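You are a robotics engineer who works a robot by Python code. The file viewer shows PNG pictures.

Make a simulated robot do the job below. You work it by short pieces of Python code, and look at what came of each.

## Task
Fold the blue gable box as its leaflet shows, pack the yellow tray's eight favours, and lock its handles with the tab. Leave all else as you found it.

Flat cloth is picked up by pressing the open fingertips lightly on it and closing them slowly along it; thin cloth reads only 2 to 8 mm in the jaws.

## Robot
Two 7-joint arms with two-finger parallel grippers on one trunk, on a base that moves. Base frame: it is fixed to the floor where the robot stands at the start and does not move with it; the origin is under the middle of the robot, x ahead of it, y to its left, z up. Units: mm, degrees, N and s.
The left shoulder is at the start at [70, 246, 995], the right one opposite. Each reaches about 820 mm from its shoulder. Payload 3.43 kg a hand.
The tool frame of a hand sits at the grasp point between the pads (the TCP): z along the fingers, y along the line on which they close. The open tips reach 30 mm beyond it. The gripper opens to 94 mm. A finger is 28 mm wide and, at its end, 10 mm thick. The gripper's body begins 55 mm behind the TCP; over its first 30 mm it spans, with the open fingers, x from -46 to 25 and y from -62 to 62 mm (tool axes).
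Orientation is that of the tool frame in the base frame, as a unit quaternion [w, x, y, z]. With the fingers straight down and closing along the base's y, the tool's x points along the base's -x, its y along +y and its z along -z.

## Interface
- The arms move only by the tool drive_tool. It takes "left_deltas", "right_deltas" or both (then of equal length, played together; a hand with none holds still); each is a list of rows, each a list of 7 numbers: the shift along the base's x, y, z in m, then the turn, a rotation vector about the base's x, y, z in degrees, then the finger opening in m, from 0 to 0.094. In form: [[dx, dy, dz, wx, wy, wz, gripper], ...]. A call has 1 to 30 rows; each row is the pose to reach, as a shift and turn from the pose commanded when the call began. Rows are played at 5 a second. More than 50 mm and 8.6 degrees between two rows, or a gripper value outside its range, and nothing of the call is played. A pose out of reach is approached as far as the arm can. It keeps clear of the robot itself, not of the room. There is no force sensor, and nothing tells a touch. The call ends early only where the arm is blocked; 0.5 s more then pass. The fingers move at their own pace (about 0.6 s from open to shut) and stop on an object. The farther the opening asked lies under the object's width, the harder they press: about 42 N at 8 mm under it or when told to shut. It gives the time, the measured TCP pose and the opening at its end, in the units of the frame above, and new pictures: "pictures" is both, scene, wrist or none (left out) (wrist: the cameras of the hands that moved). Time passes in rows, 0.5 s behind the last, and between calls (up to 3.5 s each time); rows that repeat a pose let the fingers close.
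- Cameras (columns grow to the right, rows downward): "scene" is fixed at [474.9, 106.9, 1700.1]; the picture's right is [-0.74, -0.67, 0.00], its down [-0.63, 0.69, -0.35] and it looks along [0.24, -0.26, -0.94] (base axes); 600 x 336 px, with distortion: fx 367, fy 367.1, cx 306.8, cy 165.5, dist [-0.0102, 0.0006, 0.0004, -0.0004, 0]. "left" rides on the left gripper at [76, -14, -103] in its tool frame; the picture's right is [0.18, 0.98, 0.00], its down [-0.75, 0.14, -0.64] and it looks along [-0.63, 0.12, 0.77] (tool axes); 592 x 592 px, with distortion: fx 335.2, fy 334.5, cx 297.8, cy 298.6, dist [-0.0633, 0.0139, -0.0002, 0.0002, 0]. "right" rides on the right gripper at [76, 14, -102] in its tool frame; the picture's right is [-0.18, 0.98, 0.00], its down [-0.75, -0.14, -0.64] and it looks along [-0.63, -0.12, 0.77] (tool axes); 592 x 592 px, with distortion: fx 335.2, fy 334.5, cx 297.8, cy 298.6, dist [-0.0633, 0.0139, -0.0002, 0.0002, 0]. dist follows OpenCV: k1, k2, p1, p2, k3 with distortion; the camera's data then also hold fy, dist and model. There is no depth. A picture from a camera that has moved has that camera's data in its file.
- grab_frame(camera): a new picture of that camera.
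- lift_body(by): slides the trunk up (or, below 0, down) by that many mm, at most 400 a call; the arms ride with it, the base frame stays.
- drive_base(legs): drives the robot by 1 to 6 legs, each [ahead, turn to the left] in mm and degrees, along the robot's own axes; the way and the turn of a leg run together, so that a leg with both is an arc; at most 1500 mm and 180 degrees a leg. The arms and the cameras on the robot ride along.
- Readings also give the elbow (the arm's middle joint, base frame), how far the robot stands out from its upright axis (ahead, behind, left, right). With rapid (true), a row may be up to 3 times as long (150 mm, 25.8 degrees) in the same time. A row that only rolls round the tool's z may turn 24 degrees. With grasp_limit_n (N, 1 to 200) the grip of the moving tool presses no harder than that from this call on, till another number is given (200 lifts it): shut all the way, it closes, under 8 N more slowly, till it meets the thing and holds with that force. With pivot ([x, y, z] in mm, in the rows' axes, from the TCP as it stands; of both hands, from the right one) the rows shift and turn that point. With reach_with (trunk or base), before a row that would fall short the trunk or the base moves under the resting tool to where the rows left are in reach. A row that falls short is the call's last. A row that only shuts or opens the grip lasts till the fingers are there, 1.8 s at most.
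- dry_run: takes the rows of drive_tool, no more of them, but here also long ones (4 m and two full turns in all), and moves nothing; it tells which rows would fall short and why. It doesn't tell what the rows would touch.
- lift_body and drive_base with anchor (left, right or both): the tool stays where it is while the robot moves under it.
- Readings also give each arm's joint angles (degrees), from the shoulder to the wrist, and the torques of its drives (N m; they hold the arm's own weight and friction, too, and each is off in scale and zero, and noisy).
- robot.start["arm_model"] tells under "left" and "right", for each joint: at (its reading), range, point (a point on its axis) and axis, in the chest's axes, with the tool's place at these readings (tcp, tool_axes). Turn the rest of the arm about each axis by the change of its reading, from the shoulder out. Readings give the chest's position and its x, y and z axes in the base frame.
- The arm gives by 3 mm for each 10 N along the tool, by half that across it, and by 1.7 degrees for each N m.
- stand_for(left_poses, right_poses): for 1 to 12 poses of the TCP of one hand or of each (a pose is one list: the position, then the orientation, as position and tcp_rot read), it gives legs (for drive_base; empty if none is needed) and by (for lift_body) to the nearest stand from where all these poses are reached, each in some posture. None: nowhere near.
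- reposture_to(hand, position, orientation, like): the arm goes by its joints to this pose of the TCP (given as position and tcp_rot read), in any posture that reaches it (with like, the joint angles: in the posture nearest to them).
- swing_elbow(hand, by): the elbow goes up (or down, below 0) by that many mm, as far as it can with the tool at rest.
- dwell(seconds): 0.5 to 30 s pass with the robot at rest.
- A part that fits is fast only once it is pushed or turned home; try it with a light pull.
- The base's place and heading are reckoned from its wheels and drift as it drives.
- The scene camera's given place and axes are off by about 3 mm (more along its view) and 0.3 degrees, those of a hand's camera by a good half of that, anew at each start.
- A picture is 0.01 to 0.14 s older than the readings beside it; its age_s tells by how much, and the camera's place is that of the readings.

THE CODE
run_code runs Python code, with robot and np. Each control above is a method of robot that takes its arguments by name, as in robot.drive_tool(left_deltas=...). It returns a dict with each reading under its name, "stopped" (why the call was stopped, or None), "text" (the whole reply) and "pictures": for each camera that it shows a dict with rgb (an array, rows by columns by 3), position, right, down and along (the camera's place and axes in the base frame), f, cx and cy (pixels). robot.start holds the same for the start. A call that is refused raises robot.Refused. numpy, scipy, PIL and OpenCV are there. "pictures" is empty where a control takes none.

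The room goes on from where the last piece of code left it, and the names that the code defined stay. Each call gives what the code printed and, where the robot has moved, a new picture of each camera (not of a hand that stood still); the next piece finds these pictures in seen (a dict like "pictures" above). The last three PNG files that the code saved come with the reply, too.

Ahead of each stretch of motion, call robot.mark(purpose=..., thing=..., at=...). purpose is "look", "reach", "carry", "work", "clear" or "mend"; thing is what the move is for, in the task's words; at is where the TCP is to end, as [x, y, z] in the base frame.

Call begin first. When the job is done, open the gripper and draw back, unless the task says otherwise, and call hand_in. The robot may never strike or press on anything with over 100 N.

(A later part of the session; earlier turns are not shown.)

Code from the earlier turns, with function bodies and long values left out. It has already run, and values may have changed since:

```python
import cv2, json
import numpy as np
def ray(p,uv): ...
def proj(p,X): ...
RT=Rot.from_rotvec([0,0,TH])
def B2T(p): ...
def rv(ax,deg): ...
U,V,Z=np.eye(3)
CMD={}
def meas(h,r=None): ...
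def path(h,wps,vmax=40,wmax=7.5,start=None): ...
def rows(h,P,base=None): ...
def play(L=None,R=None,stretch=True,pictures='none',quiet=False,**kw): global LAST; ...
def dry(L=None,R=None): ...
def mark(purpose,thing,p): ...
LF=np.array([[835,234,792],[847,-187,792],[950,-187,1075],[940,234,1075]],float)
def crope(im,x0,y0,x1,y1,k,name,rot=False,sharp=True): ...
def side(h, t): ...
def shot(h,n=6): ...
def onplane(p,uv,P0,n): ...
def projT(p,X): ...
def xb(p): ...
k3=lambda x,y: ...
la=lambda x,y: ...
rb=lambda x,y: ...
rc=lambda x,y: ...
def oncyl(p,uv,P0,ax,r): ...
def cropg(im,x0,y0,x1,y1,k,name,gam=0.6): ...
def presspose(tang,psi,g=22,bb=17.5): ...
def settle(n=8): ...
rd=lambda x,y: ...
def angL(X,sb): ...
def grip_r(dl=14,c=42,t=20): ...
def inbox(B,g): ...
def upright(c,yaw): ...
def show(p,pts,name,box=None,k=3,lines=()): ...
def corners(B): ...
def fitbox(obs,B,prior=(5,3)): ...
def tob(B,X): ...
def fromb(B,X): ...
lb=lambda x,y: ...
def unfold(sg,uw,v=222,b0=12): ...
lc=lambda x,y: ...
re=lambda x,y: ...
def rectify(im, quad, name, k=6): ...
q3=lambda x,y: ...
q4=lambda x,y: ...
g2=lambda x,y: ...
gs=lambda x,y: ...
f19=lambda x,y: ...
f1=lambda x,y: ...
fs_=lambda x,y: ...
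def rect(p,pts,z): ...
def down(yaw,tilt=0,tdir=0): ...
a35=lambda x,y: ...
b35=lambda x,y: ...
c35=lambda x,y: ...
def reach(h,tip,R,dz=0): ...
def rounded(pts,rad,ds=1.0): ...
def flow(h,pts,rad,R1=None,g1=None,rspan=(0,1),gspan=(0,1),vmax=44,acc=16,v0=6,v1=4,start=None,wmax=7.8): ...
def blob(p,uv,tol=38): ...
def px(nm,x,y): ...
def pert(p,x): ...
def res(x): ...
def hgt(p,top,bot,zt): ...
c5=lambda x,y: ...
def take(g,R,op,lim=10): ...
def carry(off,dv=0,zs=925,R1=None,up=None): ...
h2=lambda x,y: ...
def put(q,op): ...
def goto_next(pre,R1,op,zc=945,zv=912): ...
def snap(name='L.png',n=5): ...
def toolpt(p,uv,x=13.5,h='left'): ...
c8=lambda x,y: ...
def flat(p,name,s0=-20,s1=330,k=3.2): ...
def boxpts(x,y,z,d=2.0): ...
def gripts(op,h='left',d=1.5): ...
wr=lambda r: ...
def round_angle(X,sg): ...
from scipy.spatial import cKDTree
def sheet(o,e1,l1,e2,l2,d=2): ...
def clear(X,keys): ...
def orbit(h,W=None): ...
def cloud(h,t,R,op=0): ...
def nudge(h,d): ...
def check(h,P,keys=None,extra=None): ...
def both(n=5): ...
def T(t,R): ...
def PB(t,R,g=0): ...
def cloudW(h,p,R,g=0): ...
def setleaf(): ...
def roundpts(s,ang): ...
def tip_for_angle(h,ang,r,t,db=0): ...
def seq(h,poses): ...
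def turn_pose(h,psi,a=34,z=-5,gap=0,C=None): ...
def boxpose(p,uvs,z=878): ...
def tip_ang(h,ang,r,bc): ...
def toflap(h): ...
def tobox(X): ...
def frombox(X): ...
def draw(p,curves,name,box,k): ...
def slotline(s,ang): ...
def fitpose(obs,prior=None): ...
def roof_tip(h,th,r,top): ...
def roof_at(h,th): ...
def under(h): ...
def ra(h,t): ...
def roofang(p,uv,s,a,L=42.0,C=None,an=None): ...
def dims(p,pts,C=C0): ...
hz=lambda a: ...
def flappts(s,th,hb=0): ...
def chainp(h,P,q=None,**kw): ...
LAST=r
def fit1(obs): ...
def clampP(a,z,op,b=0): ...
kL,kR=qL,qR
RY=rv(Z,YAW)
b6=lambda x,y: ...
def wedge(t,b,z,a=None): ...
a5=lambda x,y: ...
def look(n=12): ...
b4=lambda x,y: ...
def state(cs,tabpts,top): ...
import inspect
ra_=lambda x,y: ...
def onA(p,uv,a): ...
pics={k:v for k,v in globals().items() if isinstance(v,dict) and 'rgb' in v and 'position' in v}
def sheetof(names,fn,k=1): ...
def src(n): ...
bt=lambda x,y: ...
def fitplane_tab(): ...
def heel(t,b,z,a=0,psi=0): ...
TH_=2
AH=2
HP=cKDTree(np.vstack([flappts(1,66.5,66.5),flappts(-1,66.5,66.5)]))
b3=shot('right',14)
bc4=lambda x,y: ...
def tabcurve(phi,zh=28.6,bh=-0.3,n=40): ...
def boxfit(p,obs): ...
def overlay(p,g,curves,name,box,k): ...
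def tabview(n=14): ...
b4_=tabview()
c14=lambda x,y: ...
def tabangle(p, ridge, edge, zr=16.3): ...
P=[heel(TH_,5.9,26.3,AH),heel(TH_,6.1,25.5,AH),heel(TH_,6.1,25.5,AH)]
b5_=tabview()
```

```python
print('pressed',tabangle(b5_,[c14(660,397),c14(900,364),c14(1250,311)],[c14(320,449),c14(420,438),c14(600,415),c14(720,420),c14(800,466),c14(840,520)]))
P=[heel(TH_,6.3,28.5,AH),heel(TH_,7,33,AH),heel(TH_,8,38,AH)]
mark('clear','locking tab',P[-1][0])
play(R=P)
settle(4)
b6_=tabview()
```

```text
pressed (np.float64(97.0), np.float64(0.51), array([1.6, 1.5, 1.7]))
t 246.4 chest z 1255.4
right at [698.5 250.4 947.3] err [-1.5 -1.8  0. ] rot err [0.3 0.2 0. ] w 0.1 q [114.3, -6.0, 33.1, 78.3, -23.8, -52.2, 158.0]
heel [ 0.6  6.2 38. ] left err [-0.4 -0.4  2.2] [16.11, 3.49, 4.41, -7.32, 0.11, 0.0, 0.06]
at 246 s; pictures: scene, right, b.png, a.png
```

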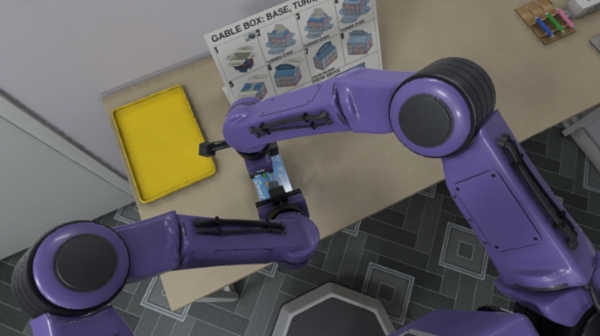

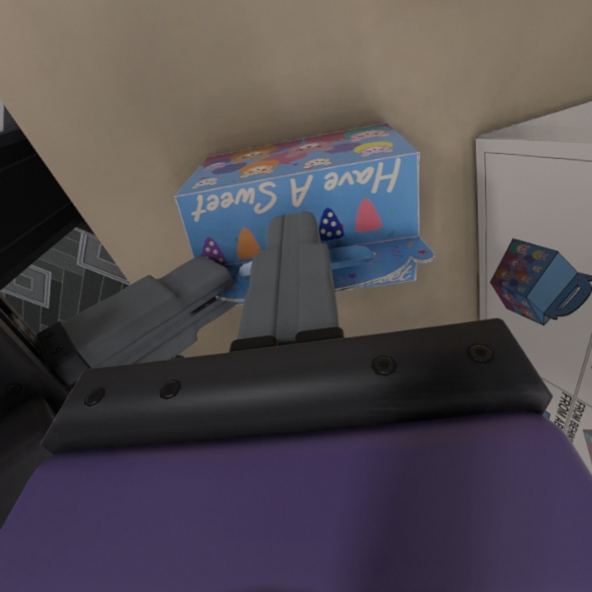

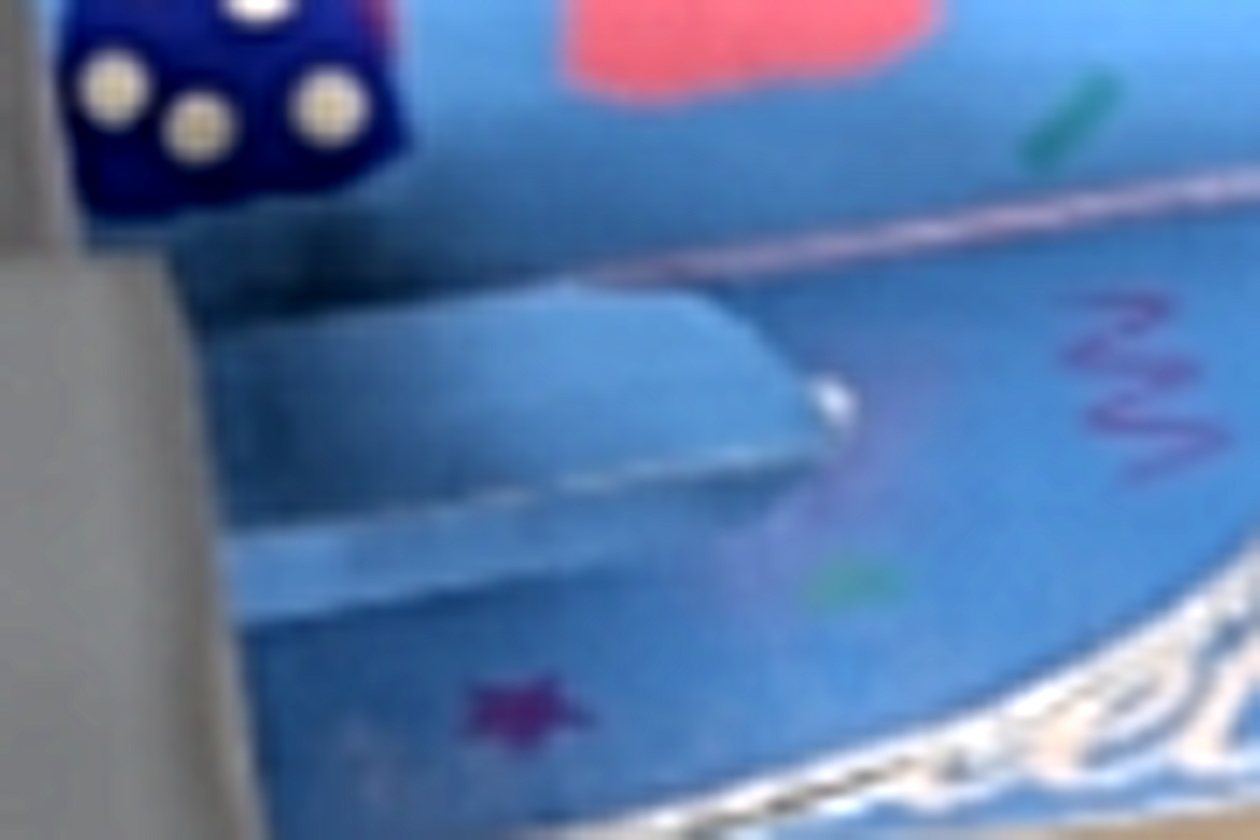

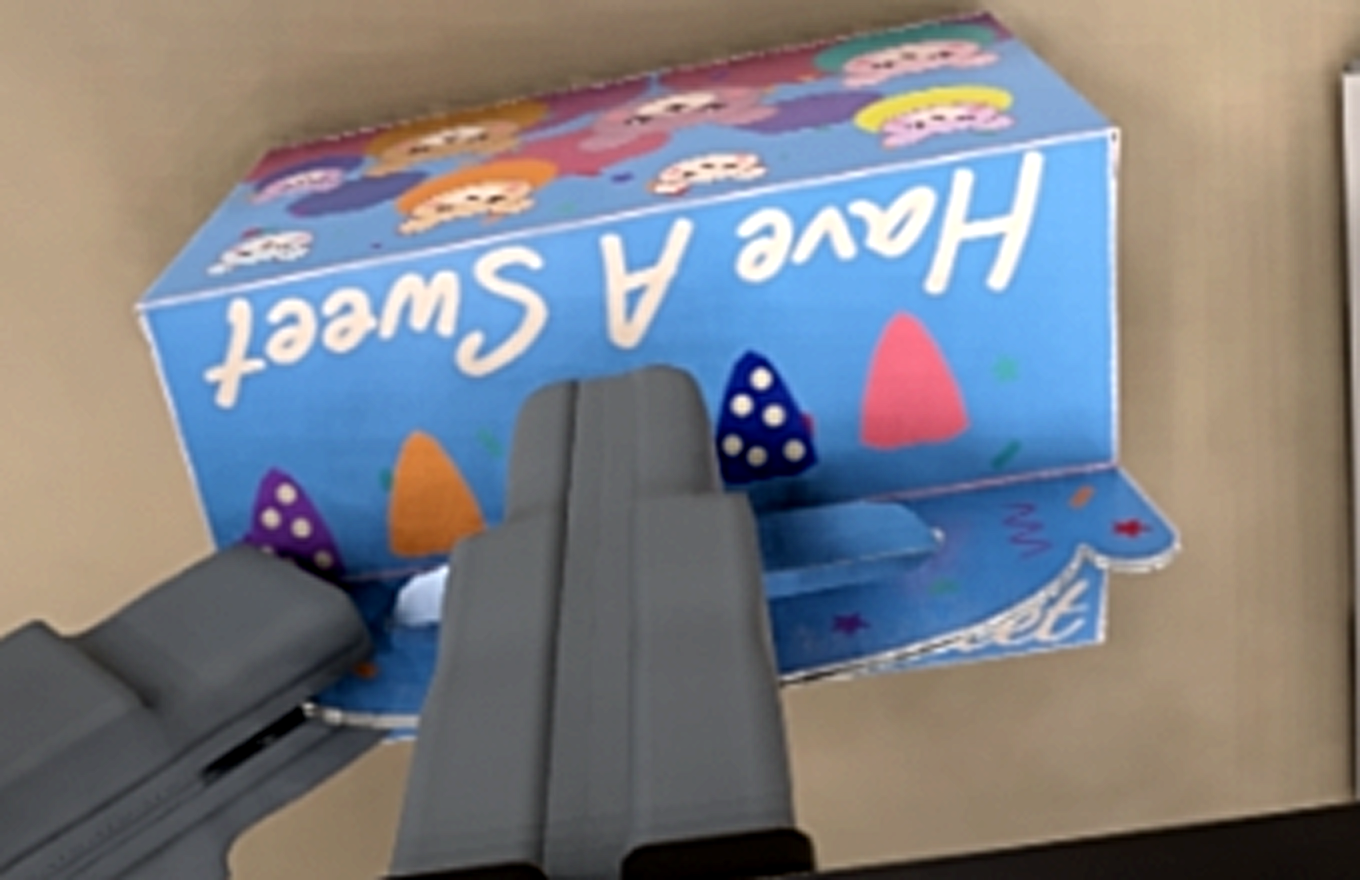

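```python
print('free',tabangle(b6_,[c14(660,268),c14(900,235),c14(1250,184)],[c14(320,318),c14(420,305),c14(570,287),c14(690,294),c14(740,322),c14(780,365)]))
p=clampP(-55.5,19.5,14)
L=path('left',[clampP(-55.5,17.6,5),clampP(-55.5,18.6,10),p])
mark('clear','handles of the gable box',p[0])
play(L=L)
b7_=tabview();a7=shot('left',14);crope(a7['rgb'],250,170,360,290,10,'c.png',rot=True)
```

```text
free (np.float64(149.0), np.float64(0.34), array([1. , 0.9, 0.9]))
t 247.6 chest z 1255.4
left at [629.4 238.9 929.6] err [-0.3 -0.7  0.5] rot err [ 0.4  0.  -0.2] w 13.8 q [103.3, 0.6, 46.3, 111.0, 16.2, 77.3, -72.1]
heel [ 0.7  6.5 38. ] left err [-0.3 -0.7  0.5] [16.24, 4.21, 4.35, -7.07, 0.04, 0.08, 0.06]
at 248 s; pictures: scene, left, b.png, a.png, c.png
```

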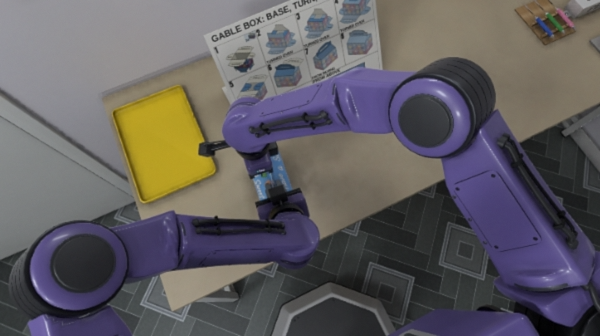

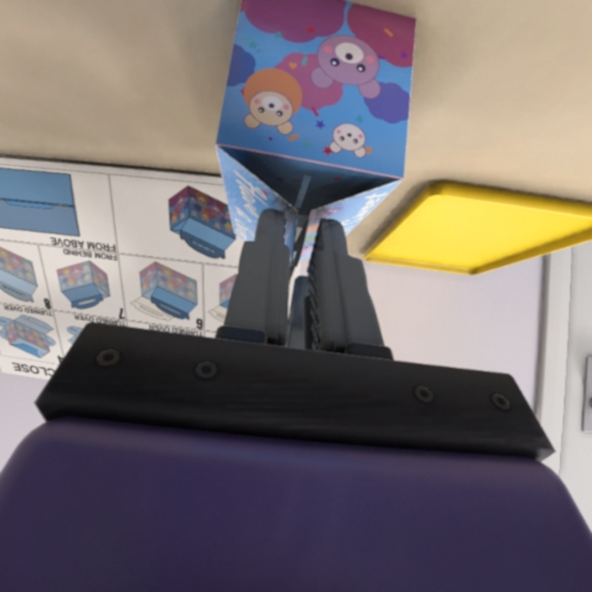

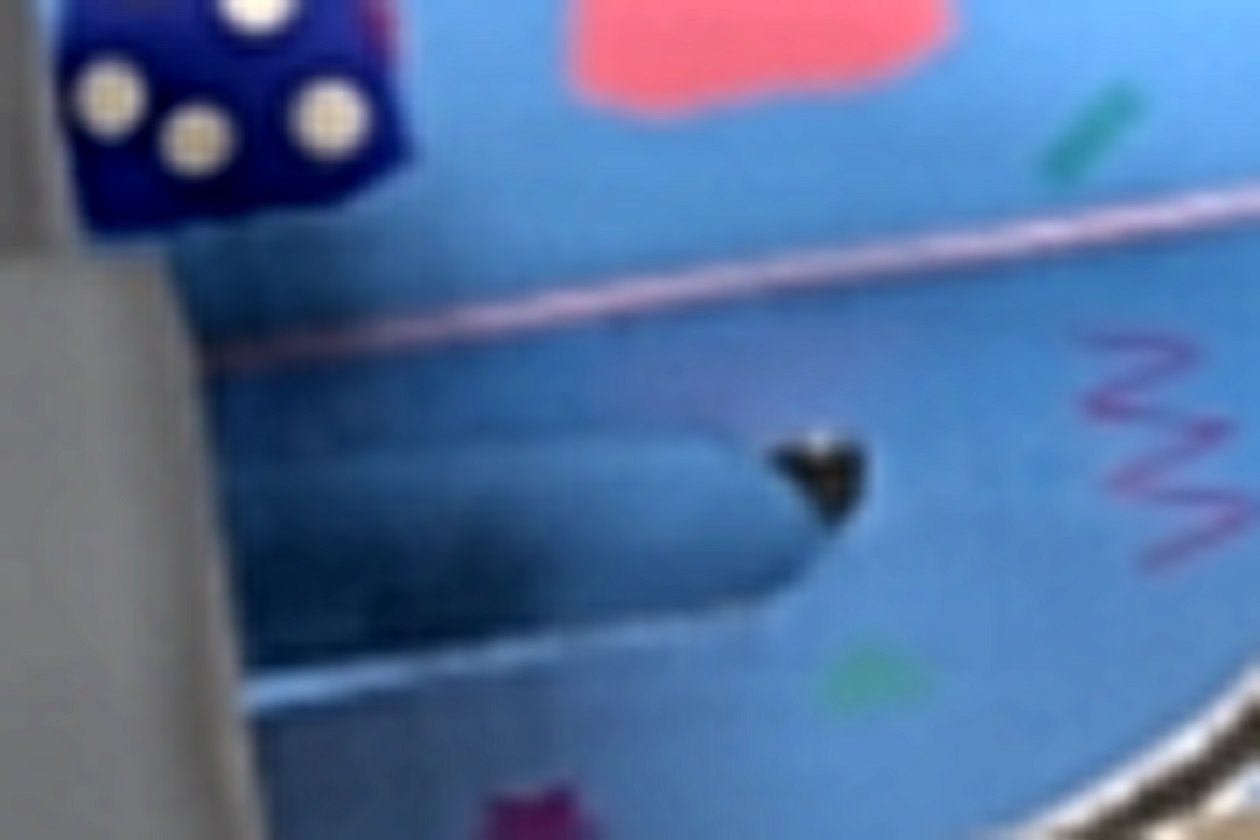

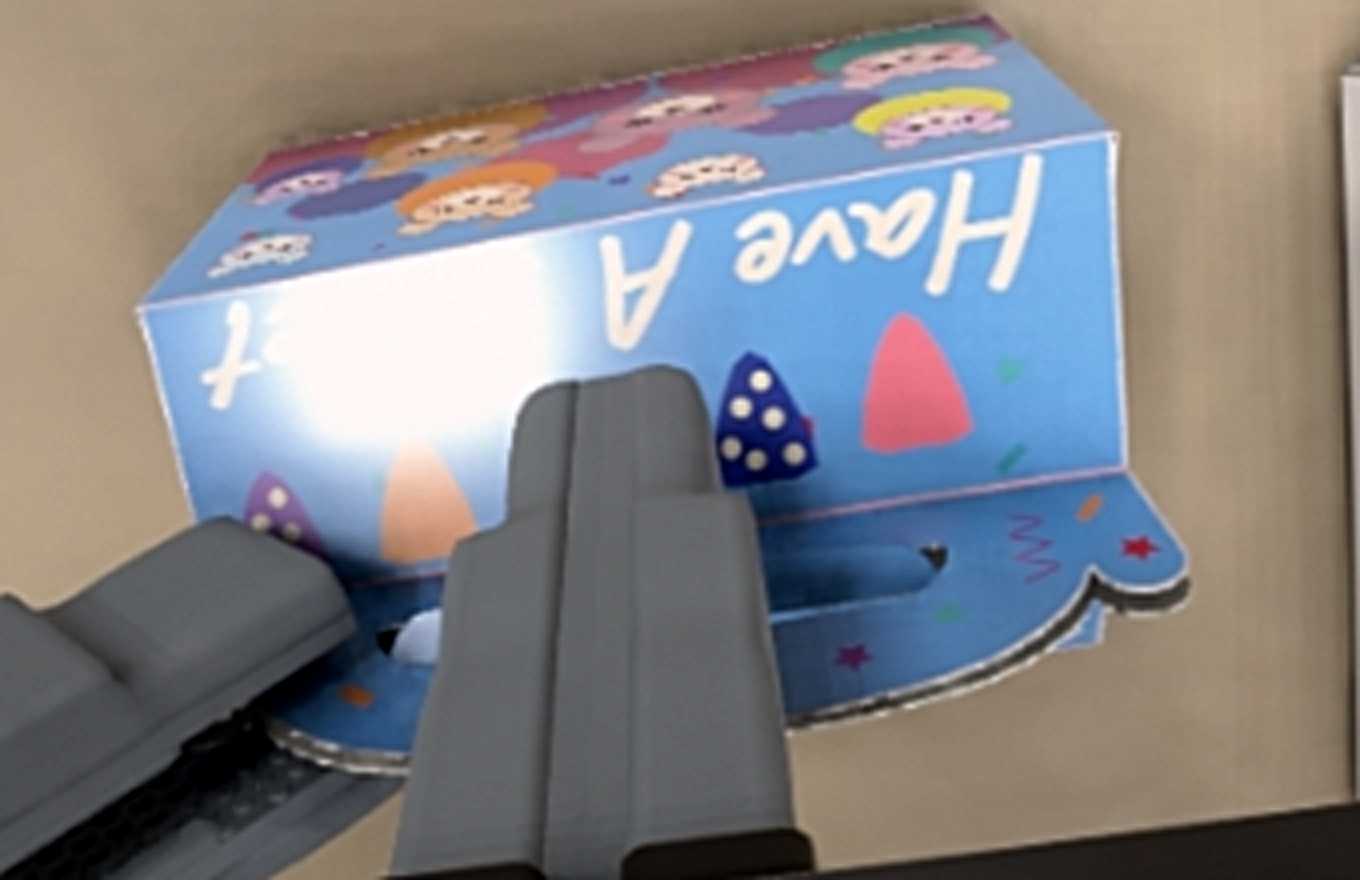

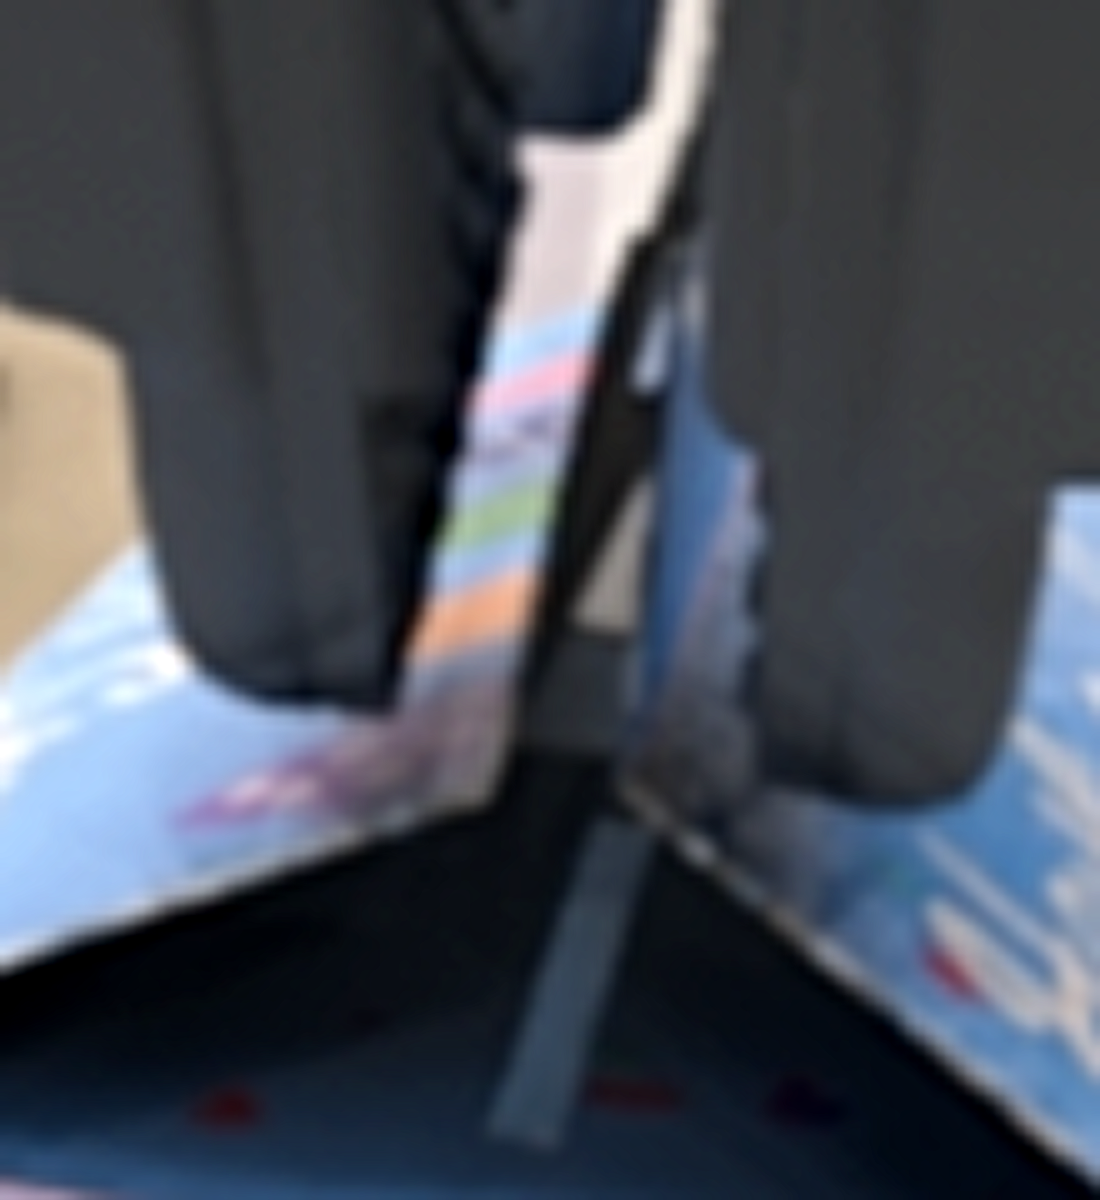

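```python
c_,an_=fitpose([(kR,[-63.8,-38.8,0],h2(398,452)),(kR,[63.8,-38.8,0],h2(819,378)),(kR,[63.8,38.8,0],h2(776,142)),(kR,[-63.8,38.8,0],h2(376,224))])
print('tab',roofang(kR,(340,347),-1,-60.6,C=c_,an=an_),roofang(kR,(827,253),-1,60.6,C=c_,an=an_),'hole',roofang(kR,(327,172),1,-60.6,C=c_,an=an_),roofang(kR,(791,66),1,60.6,C=c_,an=an_))
Q_=rv(Z,an_)
for aa_ in (-58,-60,-62.5): print('hole ear',Q_.inv().apply(onplane(kR,h2(283,86),c_+Q_.apply([aa_,0,0]),Q_.apply(U))-c_).round(1))
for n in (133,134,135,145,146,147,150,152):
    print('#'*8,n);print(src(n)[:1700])
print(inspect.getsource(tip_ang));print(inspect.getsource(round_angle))
```

```text
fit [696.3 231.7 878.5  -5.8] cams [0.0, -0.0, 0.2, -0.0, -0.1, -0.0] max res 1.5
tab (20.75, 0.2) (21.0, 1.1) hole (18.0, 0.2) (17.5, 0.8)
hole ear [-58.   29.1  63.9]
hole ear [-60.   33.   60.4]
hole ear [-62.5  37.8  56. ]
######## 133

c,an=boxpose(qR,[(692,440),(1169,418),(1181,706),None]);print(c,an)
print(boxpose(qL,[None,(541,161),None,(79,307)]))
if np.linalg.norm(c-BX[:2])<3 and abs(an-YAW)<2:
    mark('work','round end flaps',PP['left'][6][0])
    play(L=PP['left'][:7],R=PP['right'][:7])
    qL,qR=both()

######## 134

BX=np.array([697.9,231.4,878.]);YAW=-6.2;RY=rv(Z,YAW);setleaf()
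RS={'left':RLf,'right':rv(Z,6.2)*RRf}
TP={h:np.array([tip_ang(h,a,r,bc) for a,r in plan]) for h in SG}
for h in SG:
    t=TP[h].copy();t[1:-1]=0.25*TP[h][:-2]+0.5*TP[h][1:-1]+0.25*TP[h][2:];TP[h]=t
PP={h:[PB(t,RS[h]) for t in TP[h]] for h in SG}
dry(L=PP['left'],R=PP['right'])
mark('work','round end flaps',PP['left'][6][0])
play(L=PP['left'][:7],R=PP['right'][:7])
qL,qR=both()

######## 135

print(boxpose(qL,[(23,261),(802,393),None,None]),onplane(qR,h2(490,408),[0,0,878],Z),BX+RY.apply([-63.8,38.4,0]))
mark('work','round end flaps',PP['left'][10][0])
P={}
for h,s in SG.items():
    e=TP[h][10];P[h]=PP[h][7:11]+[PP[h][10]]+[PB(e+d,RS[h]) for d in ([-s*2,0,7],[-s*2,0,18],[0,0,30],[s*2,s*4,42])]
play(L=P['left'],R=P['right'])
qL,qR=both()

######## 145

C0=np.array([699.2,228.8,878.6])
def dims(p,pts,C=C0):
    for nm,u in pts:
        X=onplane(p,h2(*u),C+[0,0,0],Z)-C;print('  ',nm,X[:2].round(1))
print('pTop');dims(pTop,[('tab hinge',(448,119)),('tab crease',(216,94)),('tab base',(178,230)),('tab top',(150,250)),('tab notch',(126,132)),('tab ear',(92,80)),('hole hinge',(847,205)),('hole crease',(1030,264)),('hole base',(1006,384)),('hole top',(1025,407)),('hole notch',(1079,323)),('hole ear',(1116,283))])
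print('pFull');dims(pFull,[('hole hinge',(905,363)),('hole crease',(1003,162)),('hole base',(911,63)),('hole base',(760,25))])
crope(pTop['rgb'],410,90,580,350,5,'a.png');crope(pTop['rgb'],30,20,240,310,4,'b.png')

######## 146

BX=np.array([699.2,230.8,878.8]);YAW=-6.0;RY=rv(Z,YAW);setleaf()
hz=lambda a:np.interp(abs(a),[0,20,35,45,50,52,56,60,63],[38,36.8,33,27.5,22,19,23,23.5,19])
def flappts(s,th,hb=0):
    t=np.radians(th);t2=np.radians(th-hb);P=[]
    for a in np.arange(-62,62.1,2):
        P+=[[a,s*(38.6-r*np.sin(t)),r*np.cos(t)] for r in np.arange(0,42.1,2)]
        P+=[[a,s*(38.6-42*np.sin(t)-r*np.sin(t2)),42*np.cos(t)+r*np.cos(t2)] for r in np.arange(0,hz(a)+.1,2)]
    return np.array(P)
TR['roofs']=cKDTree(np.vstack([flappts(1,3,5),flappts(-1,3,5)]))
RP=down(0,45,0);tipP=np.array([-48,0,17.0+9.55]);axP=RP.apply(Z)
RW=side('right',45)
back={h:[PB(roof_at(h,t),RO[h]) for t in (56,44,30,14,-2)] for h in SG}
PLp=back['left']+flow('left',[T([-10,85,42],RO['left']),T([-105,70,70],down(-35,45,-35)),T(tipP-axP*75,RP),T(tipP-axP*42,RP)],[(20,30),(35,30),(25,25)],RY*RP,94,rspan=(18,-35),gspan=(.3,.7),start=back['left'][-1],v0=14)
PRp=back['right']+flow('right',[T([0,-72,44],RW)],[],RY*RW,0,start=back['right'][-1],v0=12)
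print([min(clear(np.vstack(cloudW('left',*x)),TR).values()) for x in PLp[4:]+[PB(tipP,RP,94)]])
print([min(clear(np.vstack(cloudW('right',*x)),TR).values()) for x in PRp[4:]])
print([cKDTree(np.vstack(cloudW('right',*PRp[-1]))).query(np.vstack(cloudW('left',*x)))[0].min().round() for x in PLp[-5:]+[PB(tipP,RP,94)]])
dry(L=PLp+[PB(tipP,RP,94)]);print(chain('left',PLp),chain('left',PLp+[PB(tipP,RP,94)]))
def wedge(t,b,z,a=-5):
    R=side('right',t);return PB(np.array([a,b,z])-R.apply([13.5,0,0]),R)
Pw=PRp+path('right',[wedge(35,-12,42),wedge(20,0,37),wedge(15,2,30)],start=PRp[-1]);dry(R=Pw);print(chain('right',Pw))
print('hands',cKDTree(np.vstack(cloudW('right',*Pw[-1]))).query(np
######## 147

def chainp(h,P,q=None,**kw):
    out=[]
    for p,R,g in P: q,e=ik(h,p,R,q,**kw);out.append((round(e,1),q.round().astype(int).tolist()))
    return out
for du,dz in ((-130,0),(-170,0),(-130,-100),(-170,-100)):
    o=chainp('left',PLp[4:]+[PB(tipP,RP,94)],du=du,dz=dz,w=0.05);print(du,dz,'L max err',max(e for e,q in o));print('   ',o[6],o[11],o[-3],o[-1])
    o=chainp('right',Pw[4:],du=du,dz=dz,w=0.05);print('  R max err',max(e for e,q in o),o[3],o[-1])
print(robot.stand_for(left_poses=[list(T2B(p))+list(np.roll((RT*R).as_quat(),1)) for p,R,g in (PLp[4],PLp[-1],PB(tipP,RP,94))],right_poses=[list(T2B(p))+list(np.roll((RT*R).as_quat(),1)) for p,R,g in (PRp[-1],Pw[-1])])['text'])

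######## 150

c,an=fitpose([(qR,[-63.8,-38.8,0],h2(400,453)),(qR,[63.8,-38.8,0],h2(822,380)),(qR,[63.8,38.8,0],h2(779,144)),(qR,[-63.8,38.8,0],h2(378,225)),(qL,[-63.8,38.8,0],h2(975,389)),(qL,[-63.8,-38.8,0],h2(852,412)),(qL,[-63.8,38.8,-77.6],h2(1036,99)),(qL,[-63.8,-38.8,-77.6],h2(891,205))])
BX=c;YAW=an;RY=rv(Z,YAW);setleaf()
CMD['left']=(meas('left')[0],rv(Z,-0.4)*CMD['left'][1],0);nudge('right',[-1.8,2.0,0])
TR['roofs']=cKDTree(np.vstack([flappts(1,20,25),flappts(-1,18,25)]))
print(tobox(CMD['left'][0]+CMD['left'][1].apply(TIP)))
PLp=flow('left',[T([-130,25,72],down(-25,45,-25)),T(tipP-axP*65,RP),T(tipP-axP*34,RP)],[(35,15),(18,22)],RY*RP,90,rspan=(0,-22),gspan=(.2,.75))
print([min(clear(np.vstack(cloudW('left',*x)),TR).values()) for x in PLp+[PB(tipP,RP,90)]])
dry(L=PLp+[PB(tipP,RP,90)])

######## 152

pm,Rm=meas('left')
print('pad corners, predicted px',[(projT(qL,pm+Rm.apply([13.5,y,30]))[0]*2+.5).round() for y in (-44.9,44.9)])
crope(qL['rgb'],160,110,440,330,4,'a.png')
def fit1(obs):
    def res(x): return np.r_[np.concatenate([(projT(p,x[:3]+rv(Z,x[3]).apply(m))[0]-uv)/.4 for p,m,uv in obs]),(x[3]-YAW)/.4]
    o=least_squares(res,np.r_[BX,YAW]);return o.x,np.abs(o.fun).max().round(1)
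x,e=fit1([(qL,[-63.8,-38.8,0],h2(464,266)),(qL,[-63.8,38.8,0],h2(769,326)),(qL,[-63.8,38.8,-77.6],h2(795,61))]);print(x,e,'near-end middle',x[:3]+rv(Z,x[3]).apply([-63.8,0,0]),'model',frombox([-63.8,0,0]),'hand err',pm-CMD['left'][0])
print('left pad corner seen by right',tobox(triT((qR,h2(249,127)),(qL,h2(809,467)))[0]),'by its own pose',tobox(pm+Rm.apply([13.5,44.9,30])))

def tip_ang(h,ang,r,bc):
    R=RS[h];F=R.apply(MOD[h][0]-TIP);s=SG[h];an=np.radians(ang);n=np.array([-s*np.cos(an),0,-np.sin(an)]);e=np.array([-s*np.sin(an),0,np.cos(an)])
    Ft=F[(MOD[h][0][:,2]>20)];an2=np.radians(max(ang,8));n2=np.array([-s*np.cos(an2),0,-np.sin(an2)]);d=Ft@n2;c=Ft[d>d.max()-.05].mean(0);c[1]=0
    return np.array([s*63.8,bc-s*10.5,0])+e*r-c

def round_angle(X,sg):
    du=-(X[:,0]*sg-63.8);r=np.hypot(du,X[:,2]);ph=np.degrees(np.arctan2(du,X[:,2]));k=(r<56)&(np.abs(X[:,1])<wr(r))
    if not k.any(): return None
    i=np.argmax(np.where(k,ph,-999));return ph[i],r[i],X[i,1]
at 248 s; pictures: none, as the robot has not moved
```

```python
def prof(p,uv,f=tobox):
    # a pixel on a line that runs along the box gives a ray in the b-z section
    o,d=ray(p,uv);o=f(B2T(o));d=RY.inv().apply(B2T(d));d2=d[1:]/np.linalg.norm(d[1:]);return o[1:],d2
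def off(p,uv,ref):
    # offset across the view (mm, + toward +b) from the ray through ref, at the depth of z=25
    o,d=prof(p,uv);o2,d2=prof(p,ref);t=(25-o[1])/d[1];X=o+d*t;n=np.array([-d2[1],d2[0]]);n*=np.sign(n[0]);return round(float((X-o2)@n),2)
for nm,p_,ridge,pts in (('74 clamped',b3,(900,213),dict(tip=(430,329),hinge=(400,500),holetop=(400,578),holecorner=(860,378))),
  ('89 clamped',b4_,(900,320),dict(tip=(420,398),hinge=(400,618),holetop=(400,708),holecorner=(890,485))),
  ('pressed',b5_,(900,364),dict(tip=(420,438),hinge=(400,663),holetop=(400,757),holecorner=(890,530))),
  ('free clamped',b6_,(900,235),dict(tip=(420,305),hinge=(400,517),holetop=(400,597),holecorner=(835,382))),
  ('open',b7_,(900,252),dict(tip=(420,450),hinge=(400,662),holetop=(400,688),holecorner=(850,440)))):
    o,d=prof(p_,c14(*ridge));print(nm,'view',np.degrees(np.arctan2(-d[0],-d[1])).round(1),{k:off(p_,c14(*u),c14(*ridge)) for k,u in pts.items()})
for nm,uv in (('ridge L',(495,800)),('ridge R',(622,785))): print(nm,onA(a7,ra_(*uv),-60.6).round(1))
crope(a7['rgb'],280,215,325,275,22,'a.png',rot=True)
crope(b7_['rgb'],215,240,305,300,14,'b.png')
crope(b7_['rgb'],380,225,450,285,14,'c.png')
```

```text
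74 clamped view 29.3 {'tip': -1.62, 'hinge': -7.58, 'holetop': -10.47, 'holecorner': -5.55}
89 clamped view 30.6 {'tip': -0.26, 'hinge': -7.68, 'holetop': -10.9, 'holecorner': -5.47}
pressed view 31.1 {'tip': -0.16, 'hinge': -7.71, 'holetop': -11.06, 'holecorner': -5.48}
free clamped view 29.6 {'tip': 0.01, 'hinge': -7.53, 'holetop': -10.54, 'holecorner': -4.86}
open view 29.8 {'tip': -4.57, 'hinge': -12.42, 'holetop': -13.43, 'holecorner': -6.45}
ridge L [-60.6   2.3  19.5]
ridge R [-60.6  -2.7  21. ]
at 248 s; pictures: a.png, b.png, c.png
```

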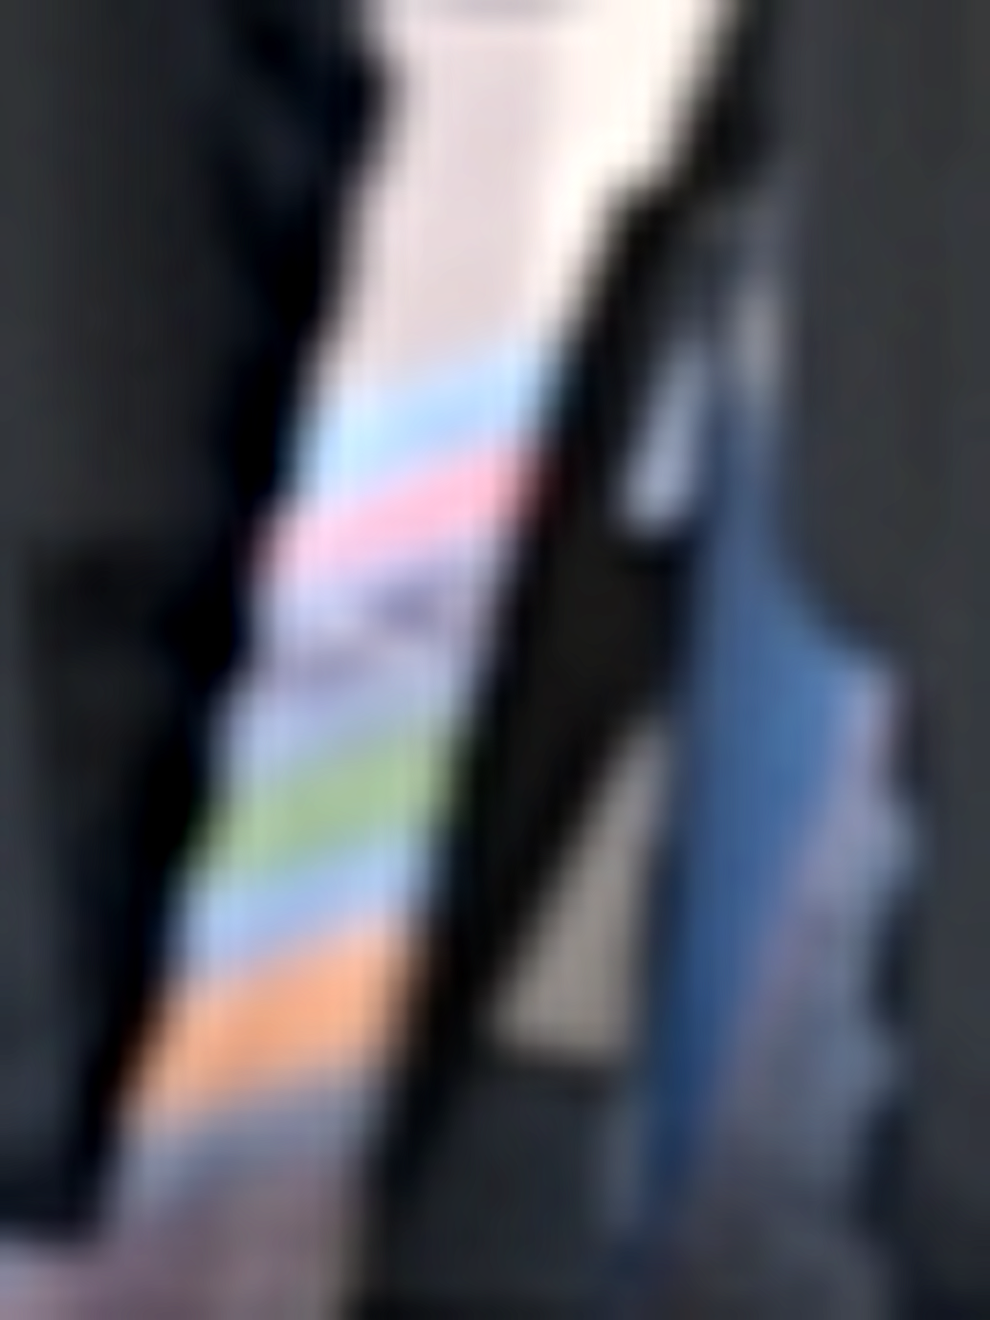

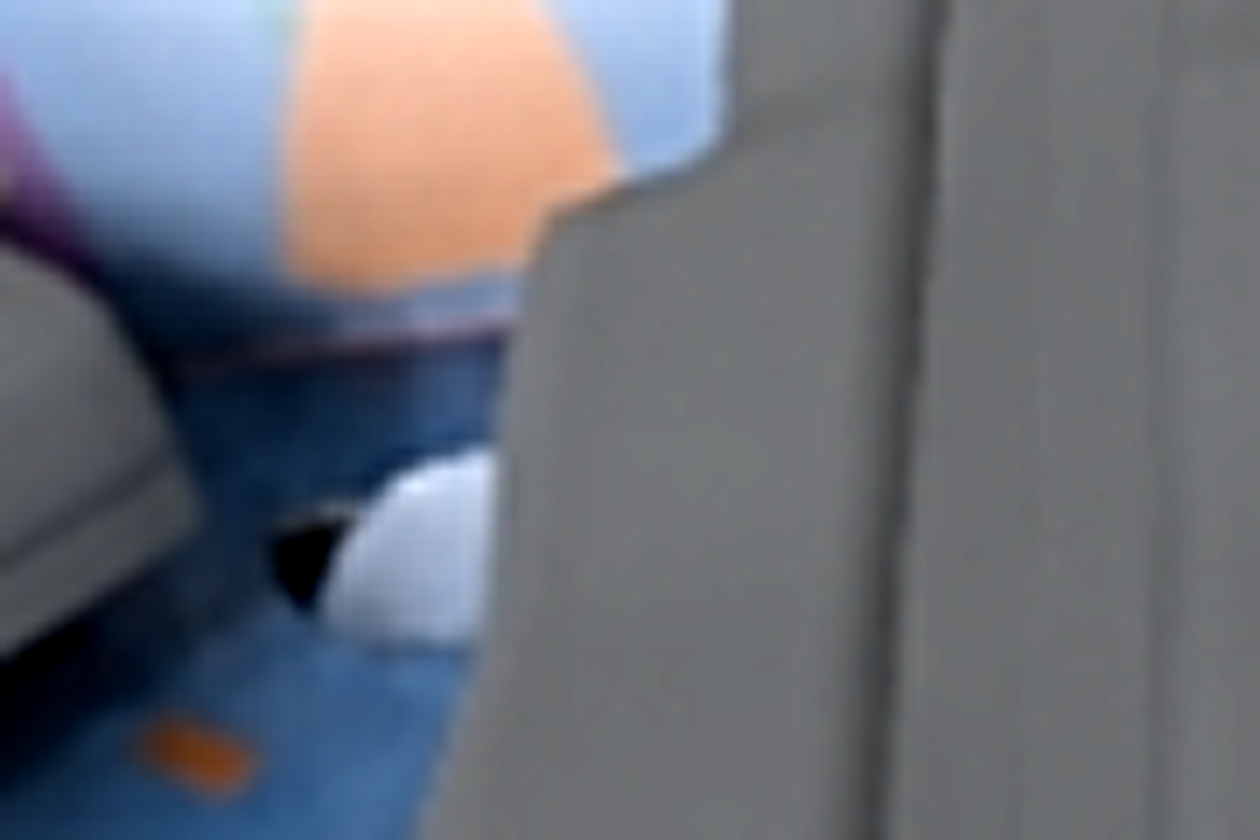

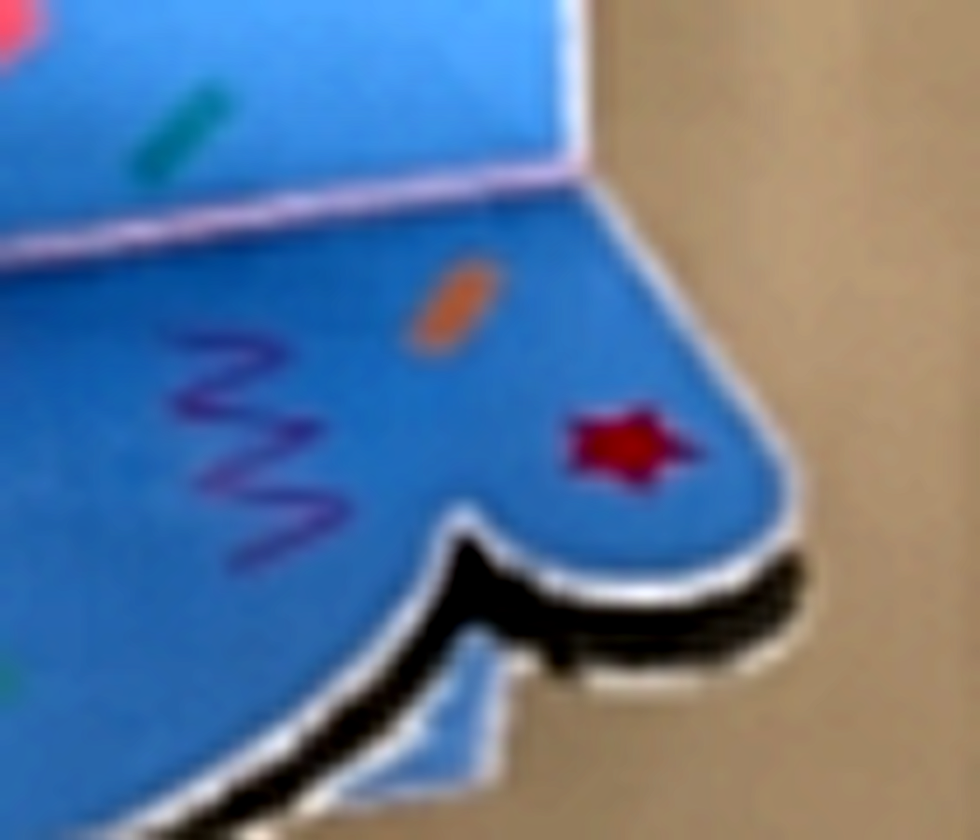

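```python
p8=lambda x,y:np.array((265+(x+.5)/8-.5,210+(y+.5)/8-.5))
# box points as drawn in step 8 (tab side toward the viewer): a to the right, b away
M8=[((-63.8,-38.6,0),(230,492)),((63.8,-38.6,0),(928,650)),((-63.8,-38.6,-77.6),(272,865)),((63.8,-38.6,-77.6),(917,1000)),((63.8,38.6,-77.6),(1200,800)),((-60.6,-.3,16.5),(375,292)),((60.6,-.3,16.5),(1066,455)),((-35.9,-.5,28.5),(519,261)),((35.9,-.5,28.5),(928,363)),((-51.6,-.5,35.4),(425,197)),((51.6,-.5,35.4),(1022,350)),((-63.8,38.6,0),None)]
M8=[m for m in M8 if m[1]]
pR33=pics['R33'];nL_=np.cross(LF[1]-LF[0],LF[3]-LF[0]);nL_/=np.linalg.norm(nL_);e1=(LF[1]-LF[0])/np.linalg.norm(LF[1]-LF[0]);e2=np.cross(nL_,e1);e2*=np.sign(e2[2])
toL=lambda uv:(lambda X:np.array([X@e1,X@e2]))(onplane(pR33,uv,LF[0],nL_)-LF[0])
X3=np.array([m[0] for m in M8]);Y2=np.array([toL(p8(*m[1])) for m in M8])
Af,res_,*_=np.linalg.lstsq(np.c_[X3,np.ones(len(X3))],Y2,rcond=None);print(Af.round(3),np.abs(np.c_[X3,np.ones(len(X3))]@Af-Y2).max().round(2))
def pix(X): y=np.c_[X,np.ones(len(X))]@Af;return projT(pR33,LF[0]+y[0,0]*e1+y[0,1]*e2)[0]
# colour profile across the slot, averaged along it
im=pR33['rgb'].astype(np.float32);zs=np.arange(22,42.01,.5);out=[]
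for z_ in zs:
    uv=np.array([pix(np.array([[a_,-.5,z_]])) for a_ in np.linspace(-15,24,40)],np.float32)
    out.append(cv2.remap(im,uv[None,:,0],uv[None,:,1],cv2.INTER_CUBIC)[0].mean(0))
for z_,c in zip(zs,out): print(z_,c.round())
# height in the handle plane that one mm of depth shows as
k=np.linalg.solve(np.array([Af[0],Af[2]]).T,Af[1]);print('per mm of b: a,z',k)
for ph in (80,90,100,110,120): print(ph,round(28.5+7.8*(np.cos(np.radians(ph))+k[1]*np.sin(np.radians(ph))),1))
```

```text
[[  0.4  -0.1]
 [  0.2   0.2]
 [ -0.    0.4]
 [353.5 168.8]] 1.35
22.0 [ 85.  95. 104.]
22.5 [ 86.  95. 104.]
23.0 [ 86.  96. 105.]
23.5 [ 87.  96. 105.]
24.0 [ 88.  97. 106.]
24.5 [ 88.  98. 106.]
25.0 [ 88.  97. 106.]
25.5 [ 86.  95. 104.]
26.0 [80. 89. 99.]
26.5 [70. 80. 90.]
27.0 [59. 70. 81.]
27.5 [49. 61. 74.]
28.0 [45. 59. 74.]
28.5 [47. 63. 79.]
29.0 [53. 71. 89.]
29.5 [59. 77. 96.]
30.0 [62. 79. 98.]
30.5 [61. 77. 94.]
31.0 [59. 73. 88.]
31.5 [61. 72. 85.]
32.0 [70. 78. 87.]
32.5 [85. 90. 96.]
33.0 [100. 102. 107.]
33.5 [107. 108. 111.]
34.0 [104. 104. 106.]
34.5 [94. 95. 97.]
35.0 [86. 88. 91.]
35.5 [83. 86. 90.]
36.0 [84. 88. 93.]
36.5 [86. 92. 98.]
37.0 [ 89.  96. 103.]
37.5 [ 90.  99. 106.]
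38.0 [ 91. 100. 108.]
38.5 [ 90. 100. 108.]
39.0 [ 90. 100. 108.]
39.5 [ 89. 100. 108.]
40.0 [ 89.  99. 108.]
40.5 [ 89.  99. 108.]
41.0 [ 89.  99. 108.]
41.5 [ 89.  99. 108.]
42.0 [ 89.  99. 108.]
per mm of b: a,z [0.7 0.8]
80 35.7
90 34.4
100 33.0
110 31.4
120 29.8
at 248 s; pictures: none, as the robot has not moved
```

```python
TN=-26
e=heel(TN,9.0,18.8,AH)
Rn=flow('right',[heel(-12,14,35,AH)[0],heel(TN,14,21,AH)[0],e[0]],[(8,8),(6,4)],e[1],0,rspan=(0,-6),vmax=14,v1=3,wmax=6)
Lc=[clampP(-55.5,18.3,13),clampP(-55.5,17.2,11),clampP(-55.5,17.2,5),clampP(-55.5,17.2,0),clampP(-55.5,17.2,0)]
Ln=Lc+[Lc[-1]]*(len(Rn)-len(Lc))
tabP=np.array([[a_,0.3+r*np.sin(np.radians(122)),27.3+r*np.cos(np.radians(122))] for a_ in np.arange(-34,35,1.) for r in np.arange(0,7.9,.65)])
for l_,r_ in zip(Ln,Rn):
    X=np.vstack(cloudW('right',*r_));print(tobox(r_[0]+r_[1].apply([-13.5,0,30])).round(1),tobox(r_[0]+r_[1].apply([13.5,0,30])).round(1),'left',cKDTree(np.vstack(cloudW('left',*l_))).query(X)[0].min().round(),'roofs',HP.query(X)[0].min().round(1),'tab',cKDTree(tabP).query(X)[0].min().round(1),clear(X,['leaf']))
dry(R=Rn);print(chainp('right',Rn,np.array(LAST['right_joint angles']),du=-160)[-1] if False else '')
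```

```text
[ 2.  11.9 35.7] [ 2.  38.8 34.2] left 23.0 roofs 11.8 tab 13.3 {'leaf': 161.6}
[ 2.  13.5 33.9] [ 2.  40.2 29.7] left 23.0 roofs 13.5 tab 12.6 {'leaf': 159.9}
[ 2.  13.9 31.5] [ 2.  40.  24.8] left 23.0 roofs 13.8 tab 10.9 {'leaf': 157.6}
[ 2.  13.3 28.4] [ 2.  38.7 19.1] left 23.0 roofs 13.2 tab 8.3 {'leaf': 154.7}
[ 2.  12.9 23.4] [ 2.  37.2 11.7] left 27.0 roofs 10.2 tab 6.0 {'leaf': 150.8}
[ 2.   9.  18.8] [ 2.  33.3  7. ] left 27.0 roofs 4.3 tab 3.8 {'leaf': 148.0}
right 6 right hand would fall short: row 5, 6 (row 5: joint 2, 7 at its end (1 is at the shoulder); short by 7.0 mm and 5.0 degrees; another posture of the arm reaches the last pose; with reach_with the robot looks for a place from which the rows are in reach)
at 248 s; pictures: scene
```

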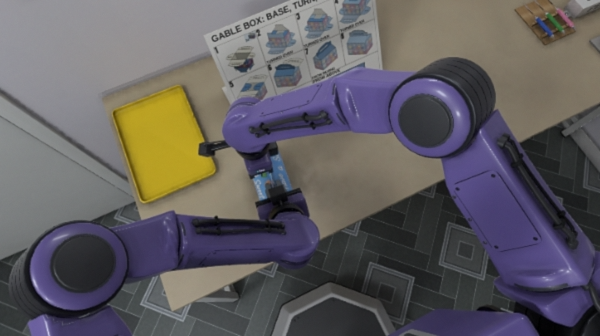

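```python
def heel2(t,b,z,a=2,rx=0,psi=0):
    R=rv(Z,psi)*side('right',t)*rv(U,rx);return PB(np.array([a,b,z])+R.apply([13.5,0,0]),R)
for t in (-20,-25):
  for rx in (-20,-10,0,10,20):
    for a_ in (2,14):
        e=heel2(t,5.5,19,a_,rx)
        P=path('right',[heel2(t,12,22,a_,rx),e],wmax=6)
        X=np.vstack(cloudW('right',*e))
        print(t,rx,a_,'axis',(RY.inv()*e[1]).apply(Z).round(2),'left',cKDTree(np.vstack(cloudW('left',*Lc[-1]))).query(X)[0].min().round(),robot.dry_run(right_deltas=rows('right',P))['text'][:150])
```

```text
-20 -20 2 axis [ 0.3 -0.3 -0.9] left 1.0 right hand would fall short: row 4, 5, 6 (row 4: the arm would meet the robot's body; short by 8.0 mm and 8.0 degrees; another posture of the arm reac
-20 -20 14 axis [ 0.3 -0.3 -0.9] left 2.0 right hand would fall short: row 4, 5, 6 (row 4: the arm would meet the robot's body; short by 6.0 mm and 6.0 degrees; another posture of the arm reac
-20 -10 2 axis [ 0.2 -0.3 -0.9] left 4.0 right hand would fall short: row 5, 6 (row 5: the arm would meet the robot's body; short by 8.0 mm and 7.0 degrees; another posture of the arm reaches
-20 -10 14 axis [ 0.2 -0.3 -0.9] left 16.0 right hand would fall short: row 5, 6 (row 5: the arm would meet the robot's body; short by 5.0 mm and 5.0 degrees; another posture of the arm reaches
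-20 0 2 axis [ 0.  -0.3 -0.9] left 23.0 every row is in reach
-20 0 14 axis [ 0.  -0.3 -0.9] left 35.0 every row is in reach
-20 10 2 axis [-0.2 -0.3 -0.9] left 31.0 every row is in reach
-20 10 14 axis [-0.2 -0.3 -0.9] left 42.0 every row is in reach
-20 20 2 axis [-0.3 -0.3 -0.9] left 32.0 right hand would fall short: row 5, 6 (row 5: joint 2, 7 at its end (1 is at the shoulder); short by 4.0 mm and 3.0 degrees; the last pose is in reach
-20 20 14 axis [-0.3 -0.3 -0.9] left 43.0 right hand would fall short: row 5, 6 (row 5: joint 2 at its end (1 is at the shoulder); short by 6.0 mm and 5.0 degrees; the last pose is in reach wi
-25 -20 2 axis [ 0.3 -0.4 -0.8] left 1.0 right hand would fall short: row 4, 5, 6, 7 (row 4: the arm would meet the robot's body; short by 4.0 mm and 5.0 degrees; another posture of the arm r
-25 -20 14 axis [ 0.3 -0.4 -0.8] left 2.0 right hand would fall short: row 4, 5, 6, 7 (row 4: the arm would meet the robot's body; short by 5.0 mm and 5.0 degrees; another posture of the arm r
-25 -10 2 axis [ 0.2 -0.4 -0.9] left 9.0 right hand would fall short: row 4, 5, 6 (row 4: the arm would meet the robot's body; short by 5.0 mm and 5.0 degrees; another posture of the arm reac
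-25 -10 14 axis [ 0.2 -0.4 -0.9] left 18.0 right hand would fall short: row 4, 5, 6 (row 4: the arm would meet the robot's body; short by 3.0 mm and 3.0 degrees; another posture of the arm reac
-25 0 2 axis [-0.  -0.4 -0.9] left 24.0 right hand would fall short: row 5, 6 (row 5: the arm would meet the robot's body; short by 5.0 mm and 4.0 degrees; another posture of the arm reaches
-25 0 14 axis [-0.  -0.4 -0.9] left 36.0 right hand would fall short: row 5, 6 (row 5: the arm would meet the robot's body; short by 6.0 mm and 5.0 degrees; another posture of the arm reaches
-25 10 2 axis [-0.2 -0.4 -0.9] left 31.0 right hand would fall short: row 5, 6 (row 5: joint 2, 7 at its end (1 is at the shoulder); short by 4.0 mm and 3.0 degrees; another posture of the ar
-25 10 14 axis [-0.2 -0.4 -0.9] left 42.0 right hand would fall short: row 5, 6 (row 5: joint 2, 7 at its end (1 is at the shoulder); short by 5.0 mm and 3.0 degrees; the last pose is in reach
-25 20 2 axis [-0.3 -0.4 -0.8] left 32.0 right hand would fall short: row 6, 7 (row 6: joint 2, 7 at its end (1 is at the shoulder); short by 8.0 mm and 7.0 degrees; the last pose is in reach
-25 20 14 axis [-0.3 -0.4 -0.8] left 43.0 right hand would fall short: row 6, 7 (row 6: joint 2, 7 at its end (1 is at the shoulder); short by 9.0 mm and 8.0 degrees; no clear posture reaches
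at 248 s; pictures: scene
```

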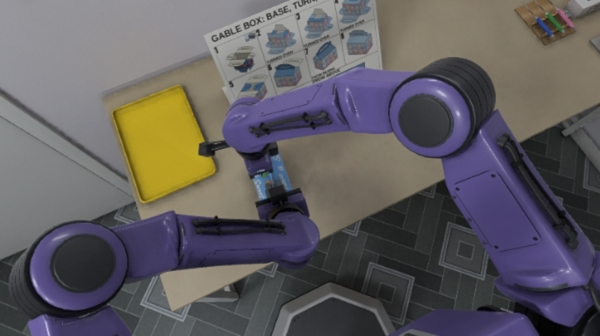

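```python
TN=-18;RXN=4;AN=8
hn=lambda b,z:heel2(TN,b,z,AN,RXN)
e=hn(9.5,18.8)
Rn=flow('right',[heel2(-6,13,34,4,1)[0],hn(13,23)[0],e[0]],[(7,7),(5,4)],e[1],0,rspan=(0,-6),vmax=9,v1=3,wmax=4.5)
Ln=Lc+[Lc[-1]]*(len(Rn)-len(Lc))
for l_,r_ in zip(Ln,Rn):
    X=np.vstack(cloudW('right',*r_));print(tobox(r_[0]+r_[1].apply([-13.5,0,30])).round(1),'left',cKDTree(np.vstack(cloudW('left',*l_))).query(X)[0].min().round(),'roofs',HP.query(X)[0].min().round(1),'tab',cKDTree(tabP).query(X)[0].min().round(1))
r=robot.dry_run(right_deltas=rows('right',Rn+[hn(6,19),hn(6,23),hn(10,26)]));print(r['text'])
if 'every row' in r['text']:
    mark('mend','handles and locking tab',Rn[-1][0])
    play(L=Ln,R=Rn)
    b8_=shot('right',14);a8=shot('left',10)
    crope(b8_['rgb'],140,120,480,340,4,'a.png');crope(b8_['rgb'],315,205,405,265,14,'b.png');crope(a8['rgb'],230,160,400,300,7,'c.png',rot=True)
    pm,Rm=meas('right');print('heel',tobox(pm+Rm.apply([-13.5,0,30])).round(1),'cam',tobox(B2T(b8_['position'])).round(1))
```

```text
[ 3.  11.  35.5] left 25.0 roofs 11.0 tab 12.6
[ 3.8 12.2 33.4] left 27.0 roofs 12.1 tab 11.4
[ 4.7 12.4 31.3] left 29.0 roofs 12.3 tab 9.6
[ 5.7 12.2 28.7] left 32.0 roofs 12.0 tab 7.3
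[ 7.3 12.1 24.5] left 35.0 roofs 11.5 tab 5.1
[ 8.   9.5 18.8] left 35.0 roofs 5.3 tab 3.8
every row is in reach
t 249.4 chest z 1255.4
left at [629.9 238.3 927. ] err [ 0.2 -1.3  0.2] rot err [ 0.3 -0.  -0.1] w 1.0 q [103.0, 0.4, 46.0, 110.7, 16.0, 77.3, -71.8]
right at [706.4 261.4 922.4] err [-2.8 -1.1  0.5] rot err [0.3 0.1 0. ] w 0.1 q [100.7, -21.7, 26.4, 50.2, -12.4, -83.5, 167.9]
heel [ 5.3  8.3 19.2] cam [ 29.8 132.3 116. ]
at 249 s; pictures: scene, right, left, a.png, b.png, c.png
```

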